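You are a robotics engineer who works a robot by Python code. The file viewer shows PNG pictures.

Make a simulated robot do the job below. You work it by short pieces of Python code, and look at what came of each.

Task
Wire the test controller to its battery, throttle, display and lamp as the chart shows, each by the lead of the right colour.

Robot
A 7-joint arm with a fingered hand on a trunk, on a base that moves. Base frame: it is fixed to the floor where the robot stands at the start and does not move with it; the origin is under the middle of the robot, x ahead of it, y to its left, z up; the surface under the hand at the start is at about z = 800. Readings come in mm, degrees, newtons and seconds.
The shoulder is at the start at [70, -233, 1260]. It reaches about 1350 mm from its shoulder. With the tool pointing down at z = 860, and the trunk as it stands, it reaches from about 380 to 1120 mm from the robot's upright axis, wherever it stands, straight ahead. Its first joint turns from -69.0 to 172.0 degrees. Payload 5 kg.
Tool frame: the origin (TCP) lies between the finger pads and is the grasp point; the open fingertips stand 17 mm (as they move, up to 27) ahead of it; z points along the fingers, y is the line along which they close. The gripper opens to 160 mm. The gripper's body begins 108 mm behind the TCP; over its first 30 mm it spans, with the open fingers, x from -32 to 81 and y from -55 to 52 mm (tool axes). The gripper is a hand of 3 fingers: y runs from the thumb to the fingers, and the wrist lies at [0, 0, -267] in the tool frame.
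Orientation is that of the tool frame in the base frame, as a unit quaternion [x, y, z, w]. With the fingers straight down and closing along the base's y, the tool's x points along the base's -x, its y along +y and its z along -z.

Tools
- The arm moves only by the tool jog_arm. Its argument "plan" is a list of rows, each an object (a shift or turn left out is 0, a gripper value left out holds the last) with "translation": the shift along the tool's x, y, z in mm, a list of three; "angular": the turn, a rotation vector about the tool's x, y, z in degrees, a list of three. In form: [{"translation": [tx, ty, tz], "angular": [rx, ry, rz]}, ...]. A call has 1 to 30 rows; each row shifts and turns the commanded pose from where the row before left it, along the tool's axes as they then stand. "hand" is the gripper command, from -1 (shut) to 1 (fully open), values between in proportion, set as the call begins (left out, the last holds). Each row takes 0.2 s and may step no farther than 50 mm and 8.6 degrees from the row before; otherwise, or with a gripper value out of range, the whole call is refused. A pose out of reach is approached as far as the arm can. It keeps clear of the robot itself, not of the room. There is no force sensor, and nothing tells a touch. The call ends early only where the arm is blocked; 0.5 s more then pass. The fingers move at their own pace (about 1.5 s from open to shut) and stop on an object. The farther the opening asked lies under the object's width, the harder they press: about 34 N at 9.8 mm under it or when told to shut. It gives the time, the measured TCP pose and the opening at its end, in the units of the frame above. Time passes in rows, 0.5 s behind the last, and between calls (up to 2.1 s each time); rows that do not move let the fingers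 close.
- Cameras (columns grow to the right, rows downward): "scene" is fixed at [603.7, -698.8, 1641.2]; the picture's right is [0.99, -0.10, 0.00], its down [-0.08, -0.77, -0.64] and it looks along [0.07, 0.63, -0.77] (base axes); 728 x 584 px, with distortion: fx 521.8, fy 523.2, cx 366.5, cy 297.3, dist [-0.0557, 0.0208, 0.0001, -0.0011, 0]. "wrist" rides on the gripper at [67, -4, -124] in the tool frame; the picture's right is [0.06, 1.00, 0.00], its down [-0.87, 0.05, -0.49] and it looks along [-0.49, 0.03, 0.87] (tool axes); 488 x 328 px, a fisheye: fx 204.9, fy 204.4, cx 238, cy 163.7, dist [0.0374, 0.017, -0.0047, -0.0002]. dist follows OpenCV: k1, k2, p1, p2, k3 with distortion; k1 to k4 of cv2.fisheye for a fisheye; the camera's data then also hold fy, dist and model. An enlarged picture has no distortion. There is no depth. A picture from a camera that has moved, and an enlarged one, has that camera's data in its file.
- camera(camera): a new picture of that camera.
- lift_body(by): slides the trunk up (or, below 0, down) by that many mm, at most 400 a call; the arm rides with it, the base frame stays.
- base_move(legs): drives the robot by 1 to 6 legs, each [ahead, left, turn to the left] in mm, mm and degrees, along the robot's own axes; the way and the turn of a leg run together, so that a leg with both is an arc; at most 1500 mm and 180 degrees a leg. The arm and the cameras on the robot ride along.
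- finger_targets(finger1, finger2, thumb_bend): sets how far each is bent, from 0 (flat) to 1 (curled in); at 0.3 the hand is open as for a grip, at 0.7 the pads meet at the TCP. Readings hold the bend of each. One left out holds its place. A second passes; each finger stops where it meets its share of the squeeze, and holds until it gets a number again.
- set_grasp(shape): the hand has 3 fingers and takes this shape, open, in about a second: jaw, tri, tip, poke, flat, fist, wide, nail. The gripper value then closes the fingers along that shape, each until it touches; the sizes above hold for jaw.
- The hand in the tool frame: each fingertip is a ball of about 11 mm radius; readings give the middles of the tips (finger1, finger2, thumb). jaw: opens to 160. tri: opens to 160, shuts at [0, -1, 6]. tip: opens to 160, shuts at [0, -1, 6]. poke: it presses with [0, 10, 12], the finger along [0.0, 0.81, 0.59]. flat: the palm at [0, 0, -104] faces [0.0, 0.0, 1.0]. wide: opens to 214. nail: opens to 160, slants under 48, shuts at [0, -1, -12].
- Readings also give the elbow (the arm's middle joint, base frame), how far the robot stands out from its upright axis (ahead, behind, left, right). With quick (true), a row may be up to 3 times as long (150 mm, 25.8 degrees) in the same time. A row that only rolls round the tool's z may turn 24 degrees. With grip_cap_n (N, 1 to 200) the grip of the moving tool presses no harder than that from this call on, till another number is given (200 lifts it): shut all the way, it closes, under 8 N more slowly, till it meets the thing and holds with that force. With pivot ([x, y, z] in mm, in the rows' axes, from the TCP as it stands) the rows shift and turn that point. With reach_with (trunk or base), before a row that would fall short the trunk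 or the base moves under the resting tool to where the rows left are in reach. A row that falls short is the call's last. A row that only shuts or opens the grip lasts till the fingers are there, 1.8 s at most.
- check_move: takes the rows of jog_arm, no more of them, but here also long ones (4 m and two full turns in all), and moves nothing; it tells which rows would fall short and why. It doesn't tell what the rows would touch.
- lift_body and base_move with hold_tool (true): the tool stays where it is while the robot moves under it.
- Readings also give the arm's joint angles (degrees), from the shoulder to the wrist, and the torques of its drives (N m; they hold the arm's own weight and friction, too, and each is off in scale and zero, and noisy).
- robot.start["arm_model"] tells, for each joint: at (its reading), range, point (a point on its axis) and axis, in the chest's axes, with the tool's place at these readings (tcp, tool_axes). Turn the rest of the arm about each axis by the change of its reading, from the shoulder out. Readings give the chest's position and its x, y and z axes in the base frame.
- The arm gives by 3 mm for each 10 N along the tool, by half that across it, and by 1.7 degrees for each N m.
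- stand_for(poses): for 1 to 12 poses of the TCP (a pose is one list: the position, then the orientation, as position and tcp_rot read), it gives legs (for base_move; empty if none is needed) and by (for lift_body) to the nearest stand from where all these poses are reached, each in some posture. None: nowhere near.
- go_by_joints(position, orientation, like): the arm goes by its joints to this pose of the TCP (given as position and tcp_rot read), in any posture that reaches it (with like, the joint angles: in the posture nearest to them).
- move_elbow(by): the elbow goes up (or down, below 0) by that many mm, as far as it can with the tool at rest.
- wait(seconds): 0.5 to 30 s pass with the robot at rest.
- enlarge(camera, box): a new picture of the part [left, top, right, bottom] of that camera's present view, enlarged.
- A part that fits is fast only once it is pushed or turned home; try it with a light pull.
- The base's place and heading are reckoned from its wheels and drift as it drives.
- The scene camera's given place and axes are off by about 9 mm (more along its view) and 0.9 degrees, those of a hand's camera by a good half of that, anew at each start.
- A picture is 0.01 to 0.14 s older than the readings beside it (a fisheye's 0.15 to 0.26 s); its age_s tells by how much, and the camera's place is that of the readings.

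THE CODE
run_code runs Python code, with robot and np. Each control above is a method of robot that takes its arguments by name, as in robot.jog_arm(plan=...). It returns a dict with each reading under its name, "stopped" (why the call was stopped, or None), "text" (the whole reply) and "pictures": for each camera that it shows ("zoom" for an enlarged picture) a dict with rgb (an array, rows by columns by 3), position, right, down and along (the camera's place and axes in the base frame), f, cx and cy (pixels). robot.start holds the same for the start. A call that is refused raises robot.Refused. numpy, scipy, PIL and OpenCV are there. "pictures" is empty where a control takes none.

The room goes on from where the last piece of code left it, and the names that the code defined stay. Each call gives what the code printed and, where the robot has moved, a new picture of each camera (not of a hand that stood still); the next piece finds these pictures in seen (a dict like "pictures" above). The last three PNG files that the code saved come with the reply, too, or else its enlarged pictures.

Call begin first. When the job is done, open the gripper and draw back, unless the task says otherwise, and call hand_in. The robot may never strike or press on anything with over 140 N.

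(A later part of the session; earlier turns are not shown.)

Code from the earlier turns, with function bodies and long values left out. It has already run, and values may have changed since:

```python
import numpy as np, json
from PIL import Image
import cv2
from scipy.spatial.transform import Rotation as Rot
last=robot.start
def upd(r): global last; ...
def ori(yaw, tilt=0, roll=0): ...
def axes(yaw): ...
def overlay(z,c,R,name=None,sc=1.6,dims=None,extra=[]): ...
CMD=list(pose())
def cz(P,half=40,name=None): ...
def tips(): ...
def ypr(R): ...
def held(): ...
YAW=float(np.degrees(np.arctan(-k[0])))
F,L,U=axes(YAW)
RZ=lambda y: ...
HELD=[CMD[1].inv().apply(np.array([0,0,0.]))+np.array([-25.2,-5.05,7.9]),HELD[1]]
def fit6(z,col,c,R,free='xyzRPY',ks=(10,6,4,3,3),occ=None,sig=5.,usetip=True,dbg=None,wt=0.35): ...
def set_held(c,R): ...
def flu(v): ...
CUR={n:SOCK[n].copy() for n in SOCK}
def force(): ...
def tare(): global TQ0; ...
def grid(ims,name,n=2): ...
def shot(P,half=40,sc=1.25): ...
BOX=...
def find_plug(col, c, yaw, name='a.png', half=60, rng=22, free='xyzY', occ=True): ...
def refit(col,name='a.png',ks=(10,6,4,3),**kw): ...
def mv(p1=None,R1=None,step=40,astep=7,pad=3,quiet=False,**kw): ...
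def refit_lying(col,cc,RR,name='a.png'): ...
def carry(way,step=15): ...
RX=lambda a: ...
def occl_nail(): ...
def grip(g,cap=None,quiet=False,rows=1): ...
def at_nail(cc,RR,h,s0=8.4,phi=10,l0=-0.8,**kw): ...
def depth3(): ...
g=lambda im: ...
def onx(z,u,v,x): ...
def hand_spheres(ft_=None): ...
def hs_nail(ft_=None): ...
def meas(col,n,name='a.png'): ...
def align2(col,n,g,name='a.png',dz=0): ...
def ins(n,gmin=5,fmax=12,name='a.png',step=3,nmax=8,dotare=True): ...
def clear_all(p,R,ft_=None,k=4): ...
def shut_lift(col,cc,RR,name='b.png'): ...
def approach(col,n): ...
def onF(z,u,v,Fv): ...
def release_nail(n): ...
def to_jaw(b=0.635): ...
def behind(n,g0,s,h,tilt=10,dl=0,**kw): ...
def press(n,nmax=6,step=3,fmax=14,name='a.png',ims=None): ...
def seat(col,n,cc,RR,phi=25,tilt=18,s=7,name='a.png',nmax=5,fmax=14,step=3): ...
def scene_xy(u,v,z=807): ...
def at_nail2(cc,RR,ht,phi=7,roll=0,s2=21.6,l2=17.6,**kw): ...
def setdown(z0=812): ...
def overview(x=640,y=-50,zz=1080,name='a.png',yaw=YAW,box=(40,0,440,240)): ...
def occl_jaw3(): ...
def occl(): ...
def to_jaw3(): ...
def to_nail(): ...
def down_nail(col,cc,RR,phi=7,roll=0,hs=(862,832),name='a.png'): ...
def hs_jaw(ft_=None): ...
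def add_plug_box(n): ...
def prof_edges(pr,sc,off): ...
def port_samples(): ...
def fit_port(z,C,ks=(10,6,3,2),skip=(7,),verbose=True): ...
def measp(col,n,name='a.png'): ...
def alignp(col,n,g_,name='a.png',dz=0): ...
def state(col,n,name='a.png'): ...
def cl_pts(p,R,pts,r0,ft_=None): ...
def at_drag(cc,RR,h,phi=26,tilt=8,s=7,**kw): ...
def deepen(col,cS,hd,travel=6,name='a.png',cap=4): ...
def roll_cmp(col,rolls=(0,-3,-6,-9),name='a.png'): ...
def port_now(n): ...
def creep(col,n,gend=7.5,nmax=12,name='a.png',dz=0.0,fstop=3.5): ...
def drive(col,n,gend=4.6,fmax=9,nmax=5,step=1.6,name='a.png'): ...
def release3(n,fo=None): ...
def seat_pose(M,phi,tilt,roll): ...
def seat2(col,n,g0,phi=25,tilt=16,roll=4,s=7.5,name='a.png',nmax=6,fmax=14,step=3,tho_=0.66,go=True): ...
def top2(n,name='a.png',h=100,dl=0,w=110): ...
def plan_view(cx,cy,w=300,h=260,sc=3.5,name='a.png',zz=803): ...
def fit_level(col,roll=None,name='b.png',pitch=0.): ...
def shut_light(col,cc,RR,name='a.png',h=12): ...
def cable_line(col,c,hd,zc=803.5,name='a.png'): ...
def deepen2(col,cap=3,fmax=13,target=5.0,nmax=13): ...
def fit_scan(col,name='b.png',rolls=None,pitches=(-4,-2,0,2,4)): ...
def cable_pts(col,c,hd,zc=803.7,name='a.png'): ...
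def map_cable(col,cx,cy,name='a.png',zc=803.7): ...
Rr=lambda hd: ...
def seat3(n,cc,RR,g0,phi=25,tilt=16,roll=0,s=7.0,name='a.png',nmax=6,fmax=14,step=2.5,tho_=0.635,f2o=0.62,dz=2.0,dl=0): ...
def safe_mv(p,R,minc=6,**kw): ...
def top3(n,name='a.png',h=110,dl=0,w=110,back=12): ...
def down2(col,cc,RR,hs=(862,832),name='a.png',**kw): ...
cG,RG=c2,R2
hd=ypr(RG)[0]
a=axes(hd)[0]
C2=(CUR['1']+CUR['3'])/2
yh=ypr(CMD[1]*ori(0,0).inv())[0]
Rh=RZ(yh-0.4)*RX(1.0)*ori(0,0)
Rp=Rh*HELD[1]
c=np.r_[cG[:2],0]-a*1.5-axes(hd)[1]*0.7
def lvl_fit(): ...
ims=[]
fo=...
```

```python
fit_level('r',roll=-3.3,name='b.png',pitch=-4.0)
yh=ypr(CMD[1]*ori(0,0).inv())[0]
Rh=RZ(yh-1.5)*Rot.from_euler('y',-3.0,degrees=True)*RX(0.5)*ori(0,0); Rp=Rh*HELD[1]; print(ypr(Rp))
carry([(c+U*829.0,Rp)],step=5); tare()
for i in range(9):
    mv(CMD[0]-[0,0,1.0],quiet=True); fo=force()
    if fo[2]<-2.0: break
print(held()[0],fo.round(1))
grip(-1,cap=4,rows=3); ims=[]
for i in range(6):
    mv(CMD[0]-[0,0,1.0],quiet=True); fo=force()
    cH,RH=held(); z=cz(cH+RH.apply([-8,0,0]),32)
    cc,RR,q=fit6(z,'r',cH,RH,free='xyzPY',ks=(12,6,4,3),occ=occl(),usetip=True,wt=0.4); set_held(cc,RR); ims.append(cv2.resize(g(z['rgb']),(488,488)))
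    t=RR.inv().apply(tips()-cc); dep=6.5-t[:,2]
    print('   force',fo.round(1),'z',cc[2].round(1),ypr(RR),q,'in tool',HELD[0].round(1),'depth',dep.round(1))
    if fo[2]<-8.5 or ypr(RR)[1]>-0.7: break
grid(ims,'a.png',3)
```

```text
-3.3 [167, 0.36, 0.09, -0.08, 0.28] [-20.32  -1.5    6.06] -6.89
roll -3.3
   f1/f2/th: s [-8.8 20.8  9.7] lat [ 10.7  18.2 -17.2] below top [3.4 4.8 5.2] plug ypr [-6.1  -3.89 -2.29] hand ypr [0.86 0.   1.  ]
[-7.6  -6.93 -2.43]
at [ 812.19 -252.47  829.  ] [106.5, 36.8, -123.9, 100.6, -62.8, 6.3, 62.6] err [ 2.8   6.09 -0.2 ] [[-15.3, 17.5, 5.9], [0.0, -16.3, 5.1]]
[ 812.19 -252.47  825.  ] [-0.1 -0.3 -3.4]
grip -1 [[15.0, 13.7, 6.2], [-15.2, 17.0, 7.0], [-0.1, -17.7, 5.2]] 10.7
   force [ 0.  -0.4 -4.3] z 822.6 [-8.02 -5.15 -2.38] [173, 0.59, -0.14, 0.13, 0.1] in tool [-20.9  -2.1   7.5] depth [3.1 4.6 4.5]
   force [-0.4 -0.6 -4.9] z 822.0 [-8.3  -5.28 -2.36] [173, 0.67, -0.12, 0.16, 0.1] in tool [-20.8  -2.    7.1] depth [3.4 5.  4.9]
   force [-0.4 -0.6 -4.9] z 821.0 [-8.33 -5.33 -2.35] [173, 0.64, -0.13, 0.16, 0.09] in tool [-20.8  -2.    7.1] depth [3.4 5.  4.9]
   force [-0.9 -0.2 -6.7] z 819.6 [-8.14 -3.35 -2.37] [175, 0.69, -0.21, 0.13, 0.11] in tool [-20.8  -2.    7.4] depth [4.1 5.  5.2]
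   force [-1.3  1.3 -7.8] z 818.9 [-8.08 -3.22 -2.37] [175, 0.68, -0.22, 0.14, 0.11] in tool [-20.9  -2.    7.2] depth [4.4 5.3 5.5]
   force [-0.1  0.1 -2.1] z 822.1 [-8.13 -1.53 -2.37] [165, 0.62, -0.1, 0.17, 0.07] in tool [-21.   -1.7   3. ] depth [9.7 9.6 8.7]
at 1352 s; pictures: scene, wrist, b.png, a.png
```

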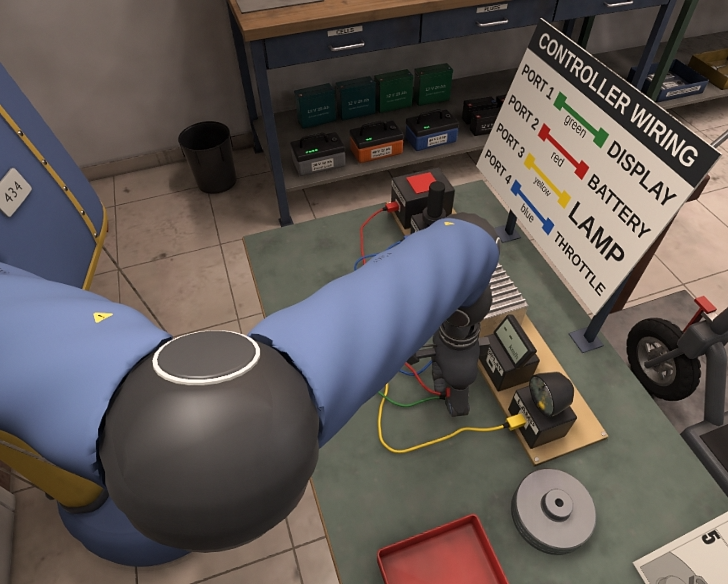

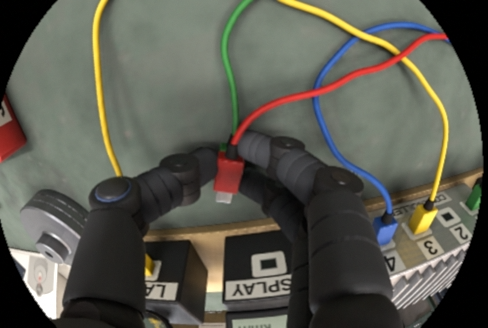

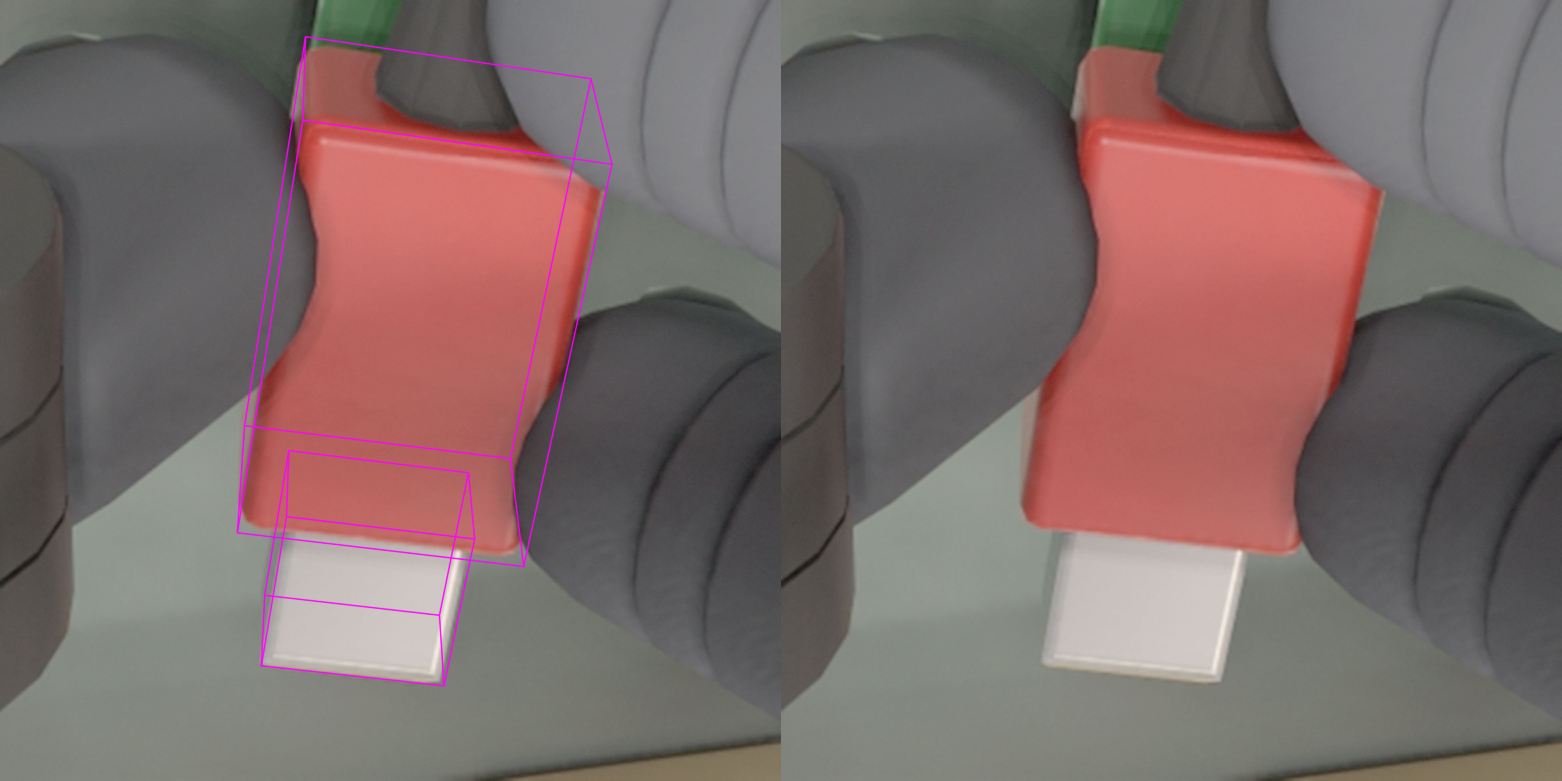

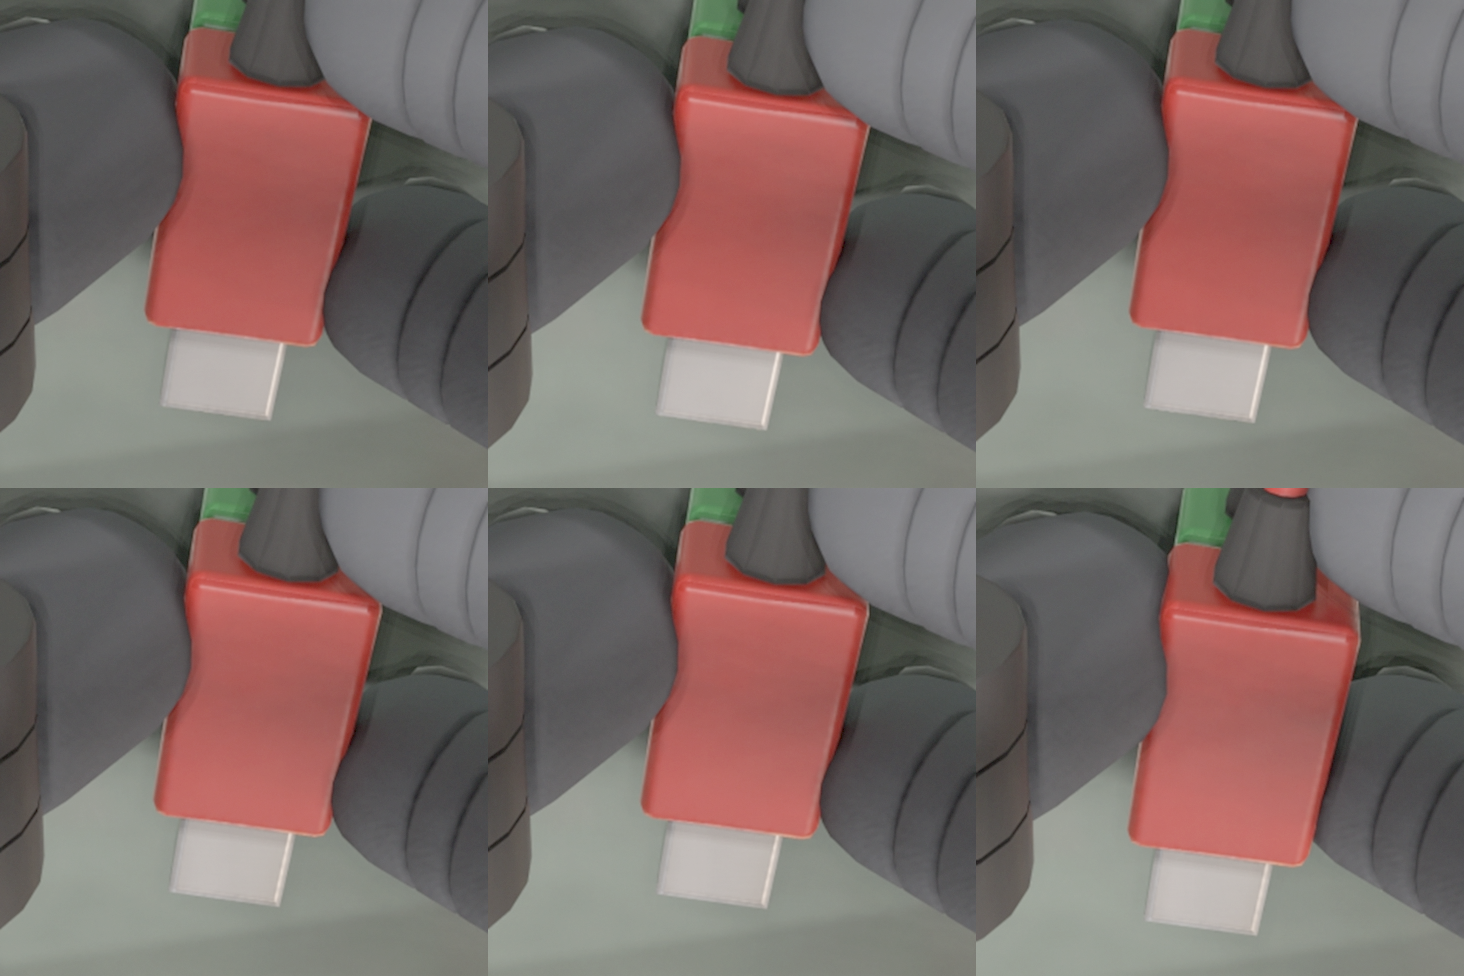

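```python
p0=CMD[0].copy(); grip(-1,cap=8,rows=3)
mv(p0+[0,0,14],step=5,quiet=True); mv(p0+[3,-14,14],step=5,quiet=True); mv(p0+[0,0,14],step=5,quiet=True)
mv(p0+[0,0,4],step=4,quiet=True); tare()
for i in range(7):
    mv(CMD[0]-[0,0,1.0],quiet=True); fo=force()
    if fo[2]<-1.8: break
print(CMD[0]-p0,fo.round(1))
def lf(name=None):
    cH,RH=held(); z=cz(cH+RH.apply([-8,0,0]),34)
    cc,RR,q=fit6(z,'r',cH,RZ(ypr(RH)[0]),free='xyzY',ks=(25,12,6,4,3),occ=occl(),usetip=True,wt=0.3); set_held(cc,RR)
    print(cc.round(1),q,'in tool',HELD[0].round(1)); depth3(); z_=dict(z); z_['rgb']=g(z['rgb']); return cv2.resize(overlay(z_,cc,RR),(600,600))
ims=[lf()]
grip(-0.80,rows=3); ims.append(lf()); print(force().round(1))
Image.fromarray(np.hstack(ims)).save('a.png')
```

```text
grip -1 [[14.8, 13.9, 5.6], [-14.9, 15.3, 5.9], [-0.4, -16.2, 3.8]] 9.4
[0. 0. 0.] [-0.1 -0.5 -2.1]
[ 812.4 -252.4  822.4] [158, 0.27, 0.07, 0.12, 0.04] in tool [-20.7  -1.4   2.7]
   f1/f2/th: s [-8.8 20.5  8.7] lat [ 11.2  15.9 -16.6] below top [11.1  9.8 10.9] plug ypr [-7.21  0.    0.  ] hand ypr [-0.64 -3.    0.5 ]
grip -0.8 [[15.4, 18.0, 6.5], [-15.0, 15.4, 6.0], [0.3, -18.2, 3.6]] 15.9
[ 810.8 -254.4  823.9] [189, 0.54, 0.17, 0.06, 0.08] in tool [-19.2  -3.4   1.1]
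   f1/f2/th: s [-10.2  19.9  12.6] lat [ 13.1  17.4 -18.8] below top [13.5 11.4 10.1] plug ypr [-13.75   0.     0.  ] hand ypr [-0.64 -3.    0.5 ]
[ 0.3 -0.4 -0.1]
at 1363 s; pictures: scene, wrist, a.png
```

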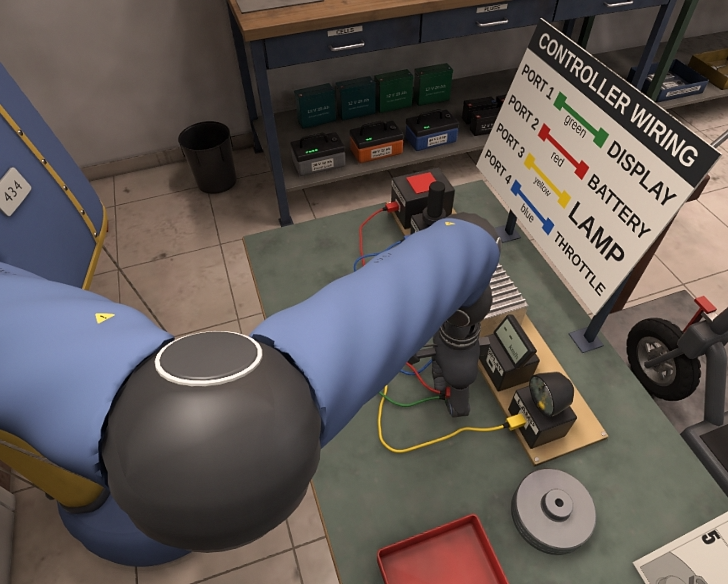

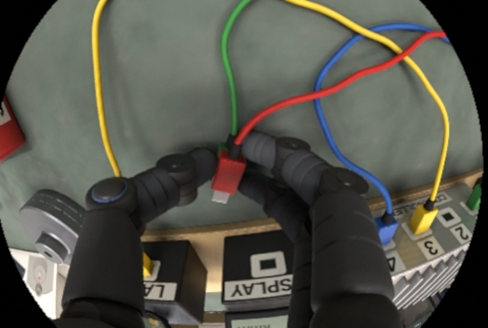

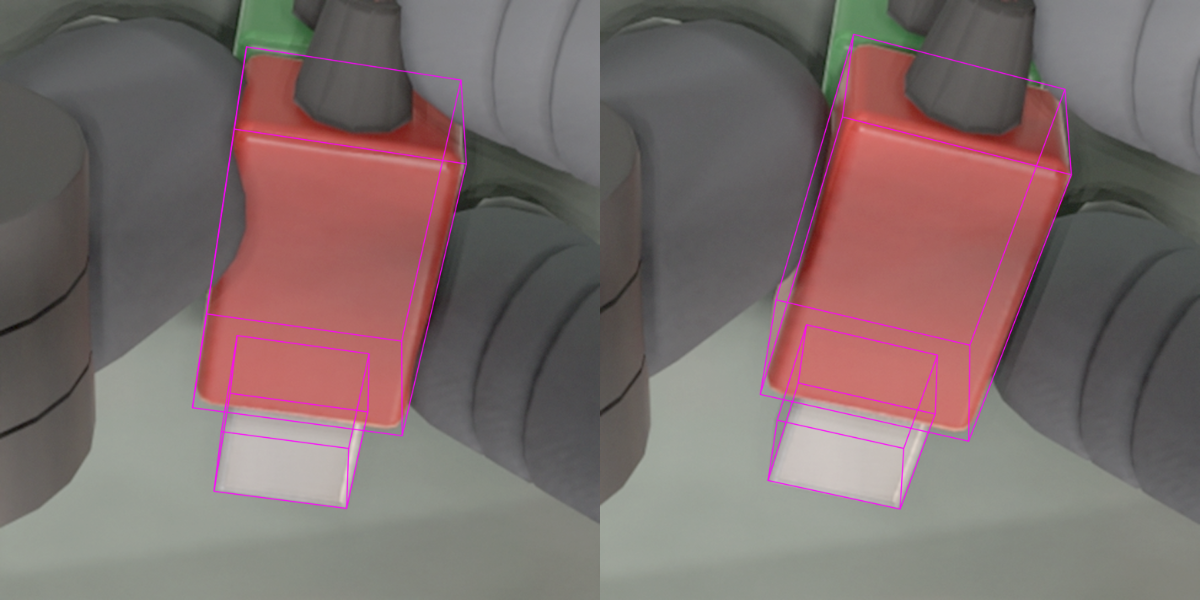

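```python
def lf2():
    cH,RH=WP; z=cz(cH+RH.apply([-10,0,0]),36); res=[]
    for r0 in (3,0,-3,-6):
        cc,RR,q=fit6(z,'r',cH,RZ(ypr(RH)[0])*RX(r0),free='xyzY',ks=(25,12,6,4,3),occ=occl(),usetip=True,wt=0.3); res.append((q[1],r0,cc,RR,q))
    _,r0,cc,RR,q=min(res,key=lambda t:t[0]); WP[:]=[cc,RR]; set_held(cc,RR)
    print(cc.round(1),r0,q,'in tool',HELD[0].round(1)); depth3(); z_=dict(z); z_['rgb']=g(z['rgb']); return cv2.resize(overlay(z_,cc,RR),(500,500))
WP=list(held())
grip(-0.76,rows=3); ims=[lf2()]
mv(CMD[0]+[0,0,2.2],quiet=True); ims.append(lf2())
mv(CMD[0]+[0,0,2.0],quiet=True); ims.append(lf2())
Image.fromarray(np.hstack(ims)).save('a.png')
```

```text
grip -0.76 [[15.0, 20.2, 7.2], [-14.9, 19.9, 6.1], [-0.6, -22.9, 4.4]] 17.2
[ 818.8 -256.4  813.1] 0 [252, 0.17, 0.49, -0.11, 0.33] in tool [-26.7  -5.4  12.3]
   f1/f2/th: s [-19.9   8.4   8.6] lat [ 10.7  20.  -25.2] below top [3.4 0.7 0.1] plug ypr [-19.42   0.     0.  ] hand ypr [-0.64 -3.    0.5 ]
[ 820.3 -257.9  810.6] 0 [239, 0.34, 0.41, -0.21, 0.45] in tool [-27.9  -6.9  17. ]
   f1/f2/th: s [-22.4   5.2   8.3] lat [  8.4  19.5 -25.5] below top [-1.3 -4.  -4.5] plug ypr [-23.05   0.     0.  ] hand ypr [-0.64 -3.    0.5 ]
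[ 826.6 -258.   803.7] -6 [231, 0.32, 0.48, -0.35, -0.05] in tool [-33.8  -7.1  26.2]
   f1/f2/th: s [-28.4  -0.8   2.8] lat [  3.6  14.7 -30.1] below top [-10.7 -14.5 -10.4] plug ypr [-23.74  -0.07  -6.  ] hand ypr [-0.64 -3.    0.5 ]
at 1366 s; pictures: scene, wrist, a.png
```

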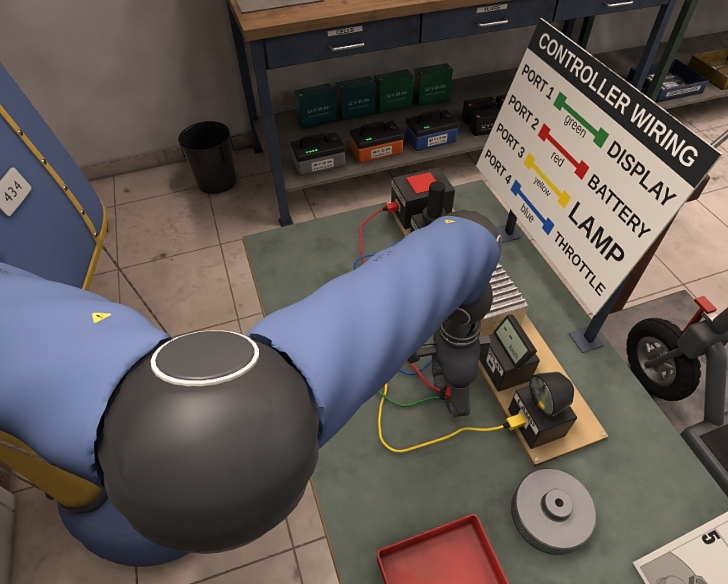

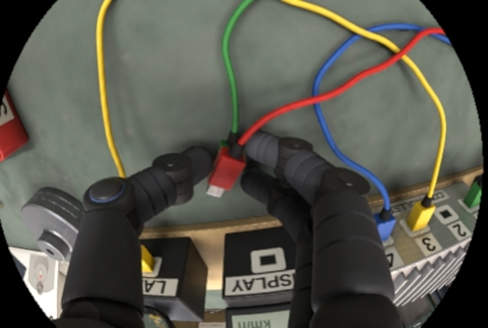

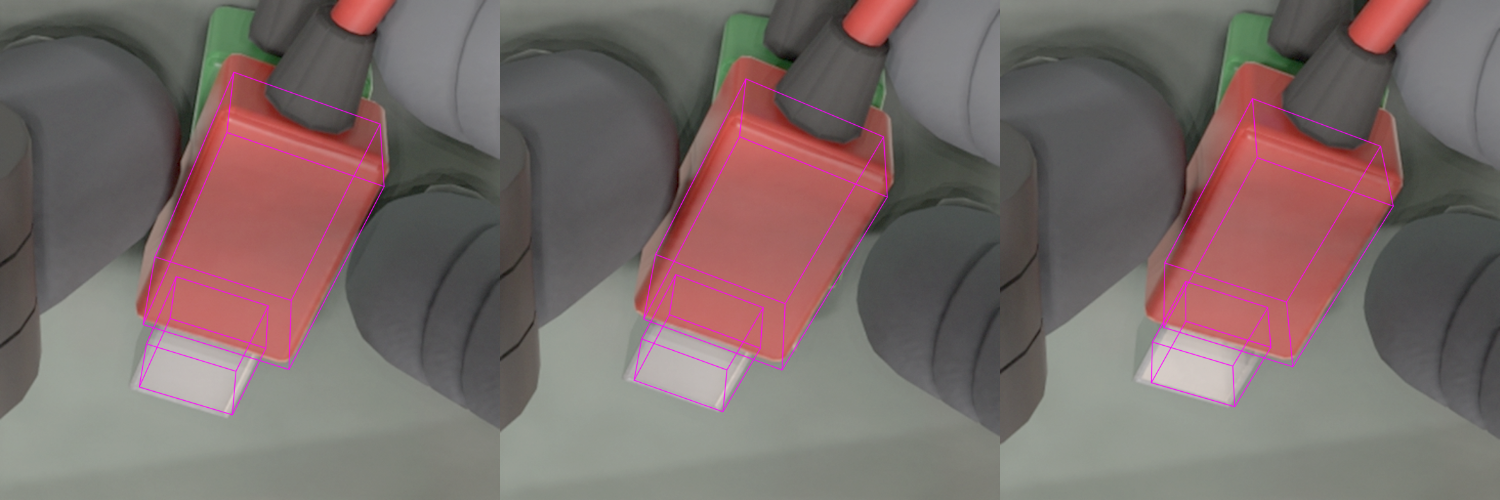

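```python
z=cz(np.array([803,-250,822.]),38); res=[]
for y0 in (-20,-26):
  for p0 in (4,10,16):
    for r0 in (0,-6):
        R0=RZ(y0)*Rot.from_euler('y',p0,degrees=True)*RX(r0); c0=np.array([811.5,-256,820.])
        cc,RR,q=fit6(z,'r',c0,R0,free='xyY',ks=(30,15,8),occ=occl(),usetip=False)
        cc,RR,q=fit6(z,'r',cc,RR,ks=(8,5,4,3),sig=8,occ=occl(),usetip=True,wt=0.3); res.append((q[1],cc,RR,q)); print(y0,p0,r0,cc.round(1),ypr(RR),q)
_,cc,RR,q=min(res,key=lambda t:t[0]); set_held(cc,RR); depth3()
z_=dict(z); z_['rgb']=g(z['rgb']); Image.fromarray(np.hstack([overlay(z_,cc,RR),cv2.resize(z_['rgb'],None,fx=1.6,fy=1.6,interpolation=cv2.INTER_CUBIC)])).save('a.png')
zz=robot.enlarge(camera='scene',box=[410,360,490,425])['pictures']['zoom']; Image.fromarray(g(zz['rgb'])).save('b.png')
```

```text
-20 4 0 [ 809.6 -257.8  823.5] [-22.57   3.68  -5.02] [267, 0.14, 0.01, 0.2, 0.03]
-20 4 -6 [ 809.6 -257.8  823.5] [-22.57   3.67  -5.04] [267, 0.14, 0.01, 0.2, 0.03]
-20 10 0 [ 809.6 -257.8  823.5] [-22.57   3.69  -5.02] [267, 0.14, 0.01, 0.2, 0.03]
-20 10 -6 [ 809.6 -257.8  823.5] [-22.57   3.68  -5.03] [267, 0.14, 0.01, 0.2, 0.03]
-20 16 0 [ 809.6 -257.8  823.5] [-22.57   3.69  -5.02] [267, 0.14, 0.01, 0.2, 0.03]
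-20 16 -6 [ 809.6 -257.8  823.5] [-22.57   3.68  -5.04] [267, 0.14, 0.01, 0.2, 0.03]
-26 4 0 [ 809.6 -257.8  823.5] [-22.57   3.68  -5.02] [267, 0.14, 0.01, 0.2, 0.03]
-26 4 -6 [ 809.6 -257.8  823.5] [-22.57   3.68  -5.03] [267, 0.14, 0.01, 0.2, 0.03]
-26 10 0 [ 809.6 -257.8  823.5] [-22.57   3.69  -5.02] [267, 0.14, 0.01, 0.2, 0.03]
-26 10 -6 [ 809.6 -257.8  823.5] [-22.57   3.68  -5.03] [267, 0.14, 0.01, 0.2, 0.03]
-26 16 0 [ 809.6 -257.8  823.5] [-22.57   3.68  -5.02] [267, 0.14, 0.01, 0.2, 0.03]
-26 16 -6 [ 809.6 -257.8  823.5] [-22.57   3.68  -5.03] [267, 0.14, 0.01, 0.2, 0.03]
   f1/f2/th: s [-12.2  15.4  18. ] lat [ 13.4  23.8 -21.2] below top [11.   5.6  8.8] plug ypr [-22.57   3.68  -5.02] hand ypr [-0.64 -3.    0.5 ]
at 1366 s; pictures: a.png, b.png
```

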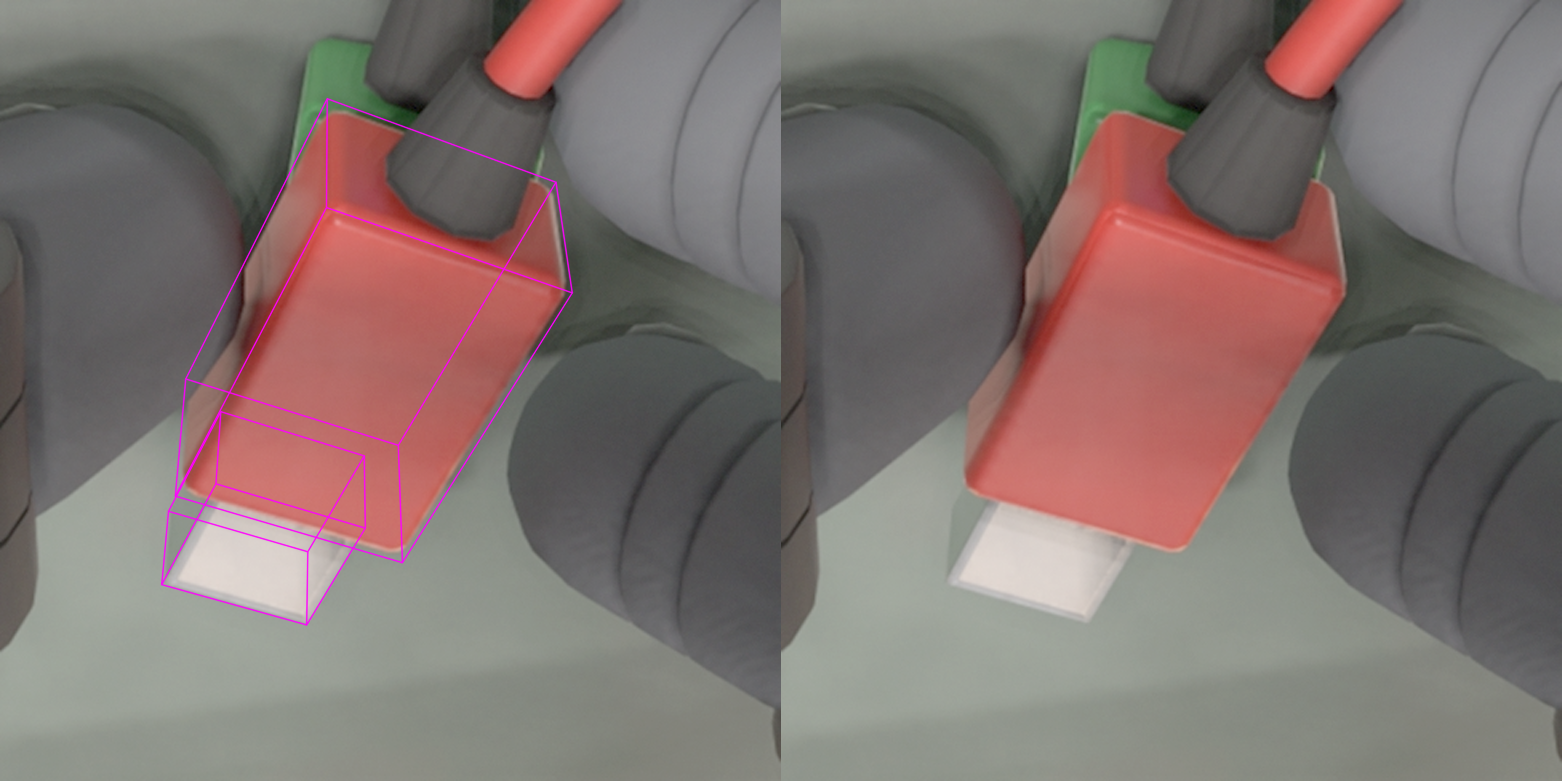

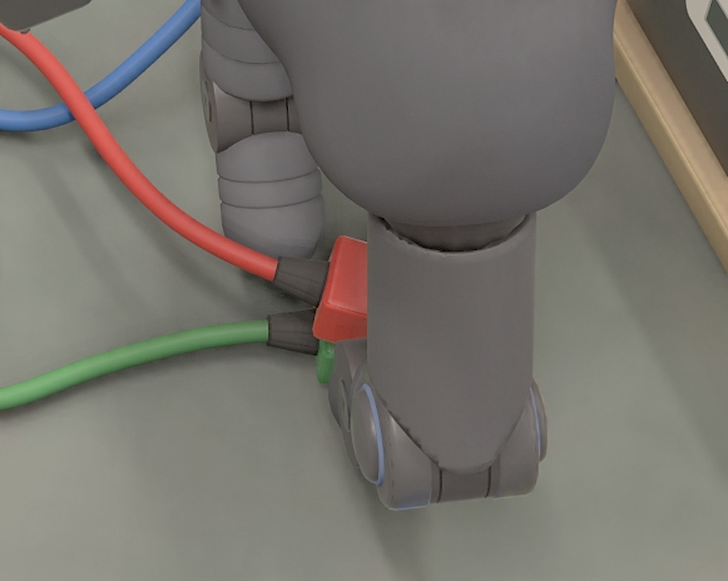

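```python
def ff(name=None,c0=None,R0=None,half=36):
    cH,RH=held(); c0=cH if c0 is None else c0; R0=RH if R0 is None else R0
    z=cz(c0+R0.apply([-10,0,0]),half)
    cc,RR,q=fit6(z,'r',c0,R0,free='xyY',ks=(35,15,8),occ=occl(),usetip=False)
    cc,RR,q=fit6(z,'r',cc,RR,ks=(8,5,4,3),sig=8,occ=occl(),usetip=True,wt=0.3); set_held(cc,RR)
    print(cc.round(1),q,'in tool',HELD[0].round(1)); depth3()
    z_=dict(z); z_['rgb']=g(z['rgb']); im=np.hstack([overlay(z_,cc,RR),cv2.resize(z_['rgb'],None,fx=1.6,fy=1.6,interpolation=cv2.INTER_CUBIC)])
    if name: Image.fromarray(im).save(name)
    return im
grip(-1,cap=4); upd(robot.wait(seconds=1)); print(last['fingertips'])
ff('a.png',np.array([811.5,-253,823.]),RZ(-10));
```

```text
grip -1 [[14.7, 16.0, 6.7], [-16.1, 15.0, 7.4], [-0.2, -17.2, 4.7]] 8.6
[[14.9, 15.4, 7.3], [-16.1, 15.0, 7.4], [-0.6, -16.3, 4.2]]
[ 811.9 -255.5  822.5] [159, 0.21, 0.01, 0.12, 0.1] in tool [-20.   -4.5   6.7]
   f1/f2/th: s [-9.8 20.4 11.1] lat [ 12.7  18.4 -15.4] below top [12.   7.7  6.9] plug ypr [-12.07   5.16  -0.89] hand ypr [-0.64 -3.    0.5 ]
at 1368 s; pictures: scene, wrist, a.png
```

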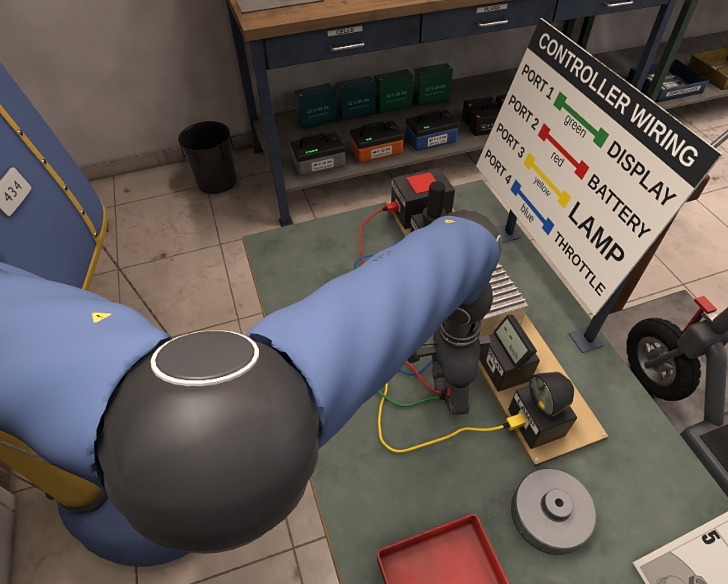

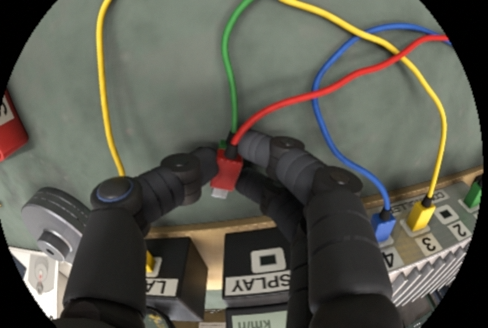

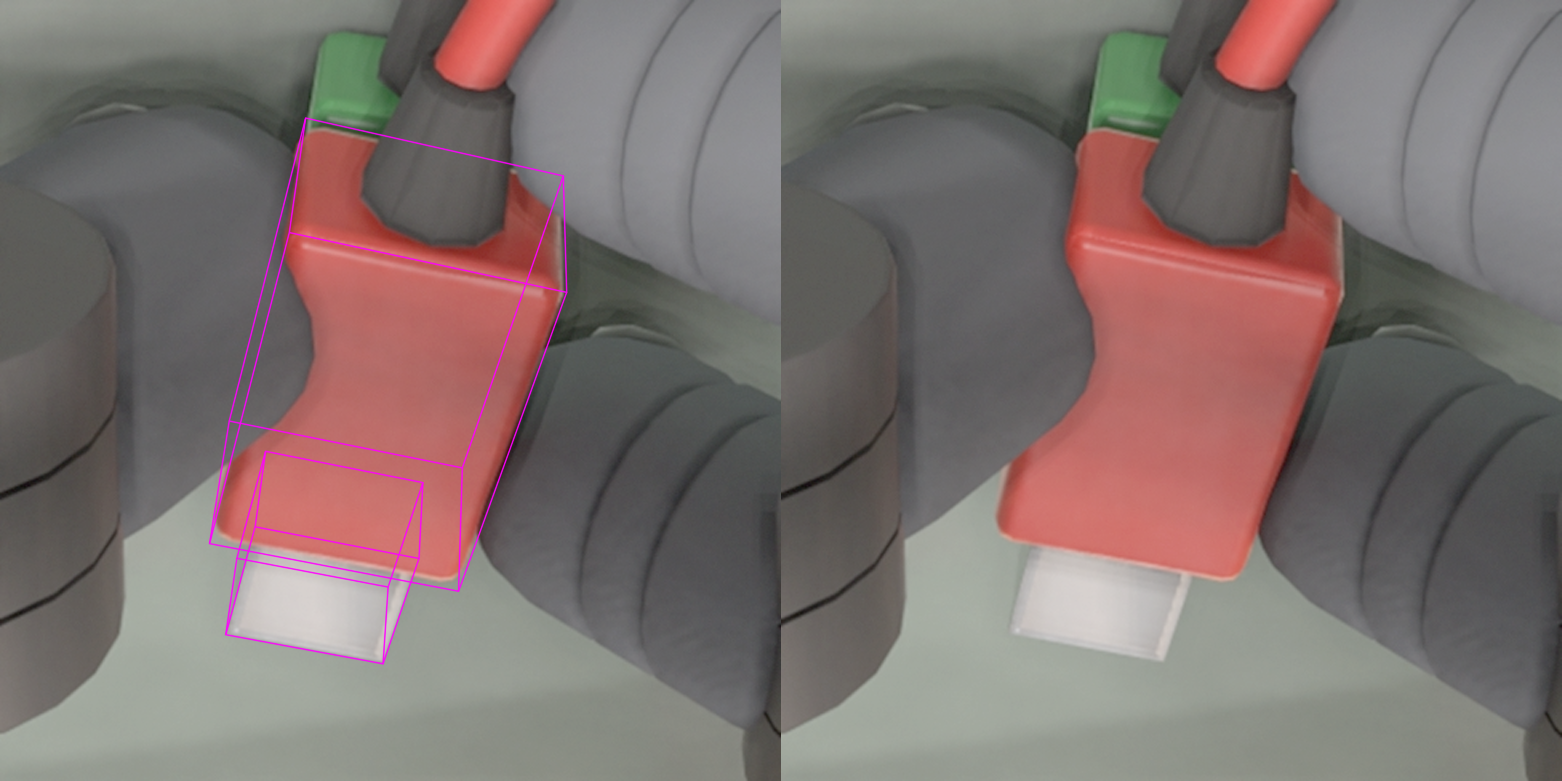

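```python
grip(-1,cap=6,rows=2)
mv(CMD[0]+[0,0,16],step=5,quiet=True); ff(None)
Rp=ori(-30,0)*HELD[1]; print(ypr(Rp))
carry([((790,-232,838),RZ(-25)*RZ(-ypr(Rp)[0])*Rp),((758,-212,830),Rp),((758,-212,817),Rp)],step=6)
ff('a.png'); tare()
for i in range(10):
    mv(CMD[0]-[0,0,1.0],quiet=True); fo=force()
    if fo[2]<-2.2: break
print(held()[0],fo.round(1)); mv(CMD[0]+[0,0,0.7],quiet=True)
grip(-0.76,rows=3); im1=shot(held()[0]-axes(-40)[0]*12,36,sc=1.0); grip(-0.6,rows=3); im2=shot(held()[0]-axes(-40)[0]*12,36,sc=1.0)
mv(CMD[0]+[0,0,25],step=6,quiet=True); im3=shot(np.array([750,-205,807.]),45,sc=1.0); grid([im1,im2,im3],'b.png',3)
```

```text
grip -1 [[15.0, 14.0, 7.0], [-16.1, 15.0, 7.4], [-0.6, -16.3, 4.2]] 6.7
[ 812.  -254.9  838.3] [157, 0.15, 0.0, 0.15, 0.12] in tool [-20.2  -4.    6.9]
   f1/f2/th: s [-9.3 20.7 10.8] lat [ 11.2  17.9 -15.7] below top [12.7  8.2  6.5] plug ypr [-10.99   6.39   1.25] hand ypr [-0.64 -3.    0.5 ]
[-40.51   9.25   0.2 ]
at [ 758. -212.  817.] [103.5, 35.1, -119.4, 105.0, -66.5, 5.3, 98.0] err [ 2.17  4.8  -0.72] [[-16.1, 15.0, 7.4], [-0.6, -16.3, 4.2]]
[ 757.9 -211.9  817.1] [156, 0.18, 0.02, 0.16, 0.09] in tool [-20.   -3.9   6.8]
   f1/f2/th: s [-9.1 20.9 10.9] lat [ 11.3  17.9 -15.7] below top [13.   8.3  6.7] plug ypr [-40.3    9.64   0.24] hand ypr [-30.   0.   0.]
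[ 757.92 -211.91  814.07] [ 0.1 -0.8 -2.4]
grip -0.76 [[14.7, 20.2, 6.3], [-14.6, 20.1, 5.8], [-0.4, -21.6, 4.5]] 19.7
grip -0.6 [[14.8, 26.4, 7.1], [-15.0, 24.9, 7.1], [0.5, -28.3, 4.7]] 31.5
at 1386 s; pictures: scene, wrist, a.png, b.png
```

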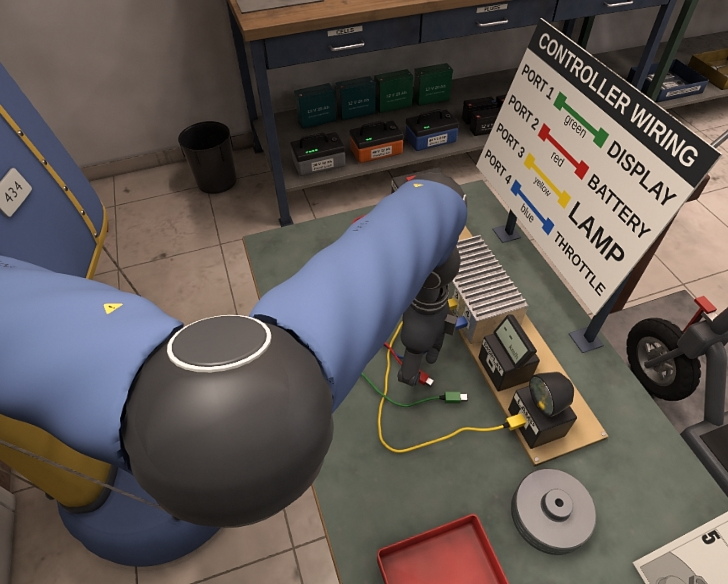

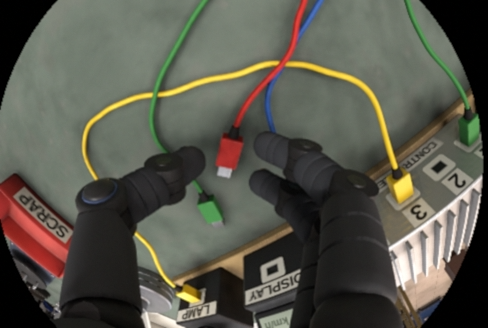

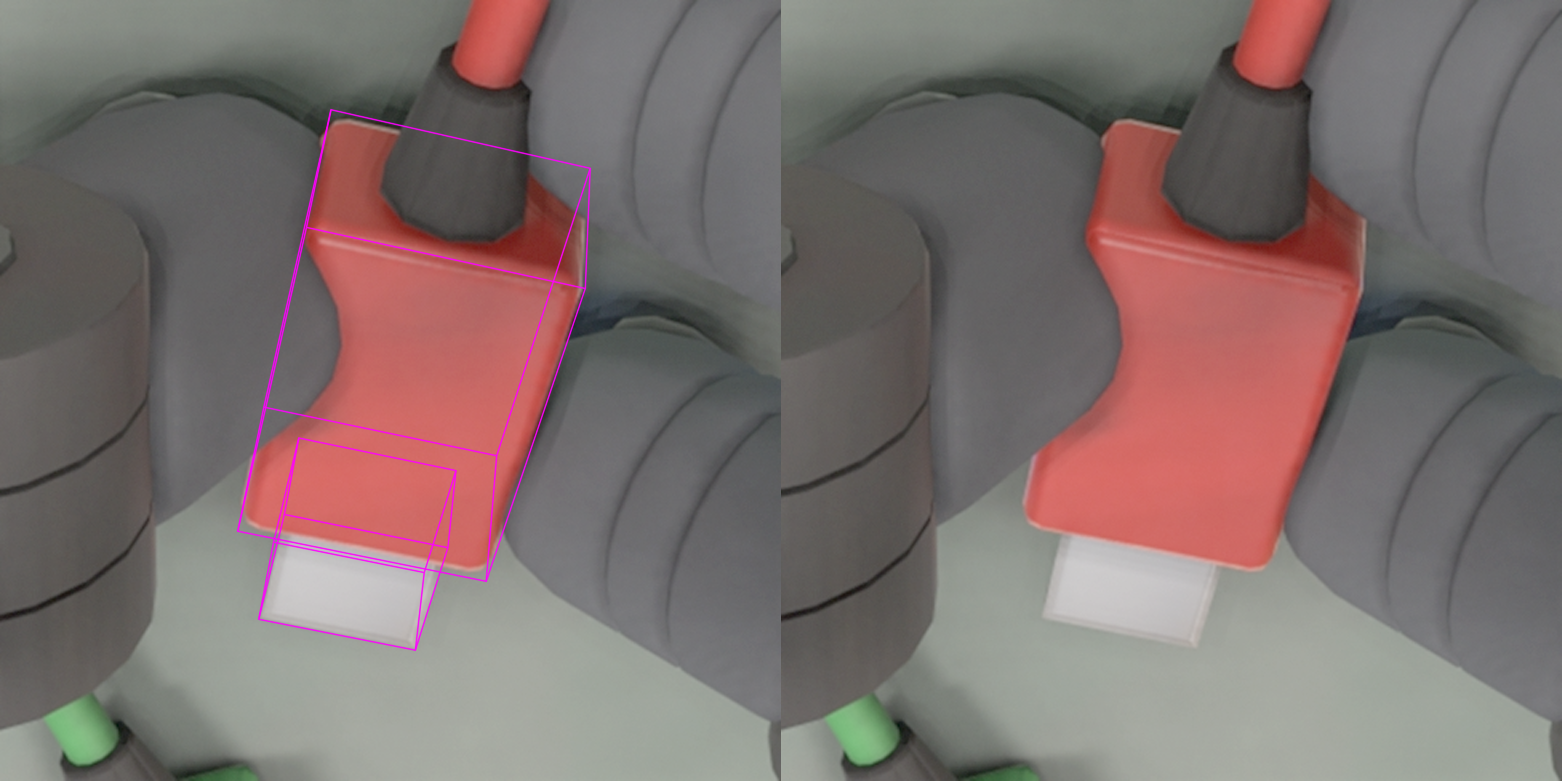

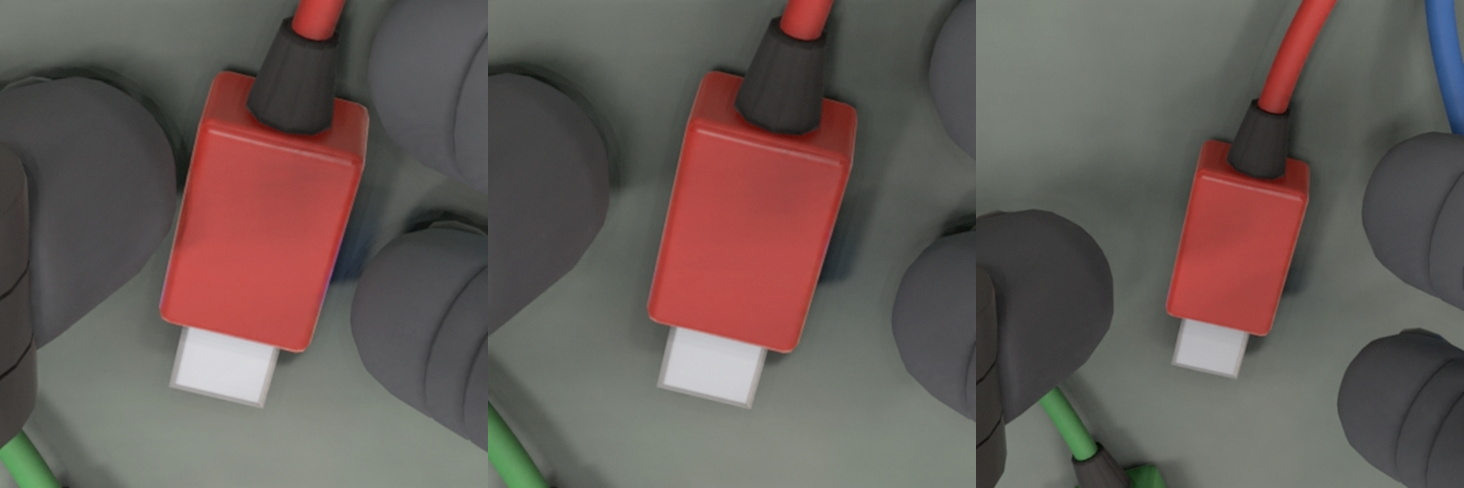

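```python
safe_mv(np.array([790,-240,885.]),ori(-15,0),step=20)
cG,RG=refit_lying('g',cG,RG,'b.png')
safe_mv(np.array([745,-205,885.]),ori(-35,0),step=20)
cR,RRr=find_plug('r',np.array([747,-203,807.]),-41,None)
cR,RRr=down2('r',cR,RRr,phi=6,roll=3,s2=22.3)
```

```text
plug [ 813.1  -251.74  807.86] [-7.25  0.95 -2.72] [249, 0.35]
coarse [ 759.18 -211.55  806.7 ] -40.4 29.5 19.2
plug [ 759.26 -211.5   806.7 ] -40.4 [249, 0.5] | free [ 757.7  -210.58  810.77] [-40.15   0.     0.  ] [250, 0.25]
plug [ 758.37 -210.67  808.63] [-39.96   6.41   1.39] [248, 0.16]
plug [ 758.25 -210.73  808.76] [-39.72   5.55   1.45] [249, 0.12]
plug [ 757.75 -211.54  808.65] [-39.97   5.11   1.51] [249, 0.12]
plug [ 757.84 -211.28  809.41] [-40.28   4.7    1.39] [249, 0.13]
817.0 824.3 [-0.4  0.2 -0.1]
816.0 821.5 [-0.3  0.1 -1.5]
815.0 821.2 [-0.3  0.3 -0.2]
814.0 820.6 [-0.4  0.3 -0.3]
813.0 820.2 [-0.5 -0.2 -1.3]
812.0 819.5 [ 0.2 -0.9 -3.5]
plug [ 757.57 -211.8   809.02] [-40.16   4.68   1.16] [250, 0.11]
tips s [-9.1 21.  10.9] lat [ 23.5  26.7 -22.6] below top [7.2 4.  0.3]
at 1401 s; pictures: scene, wrist, b.png, a.png
```

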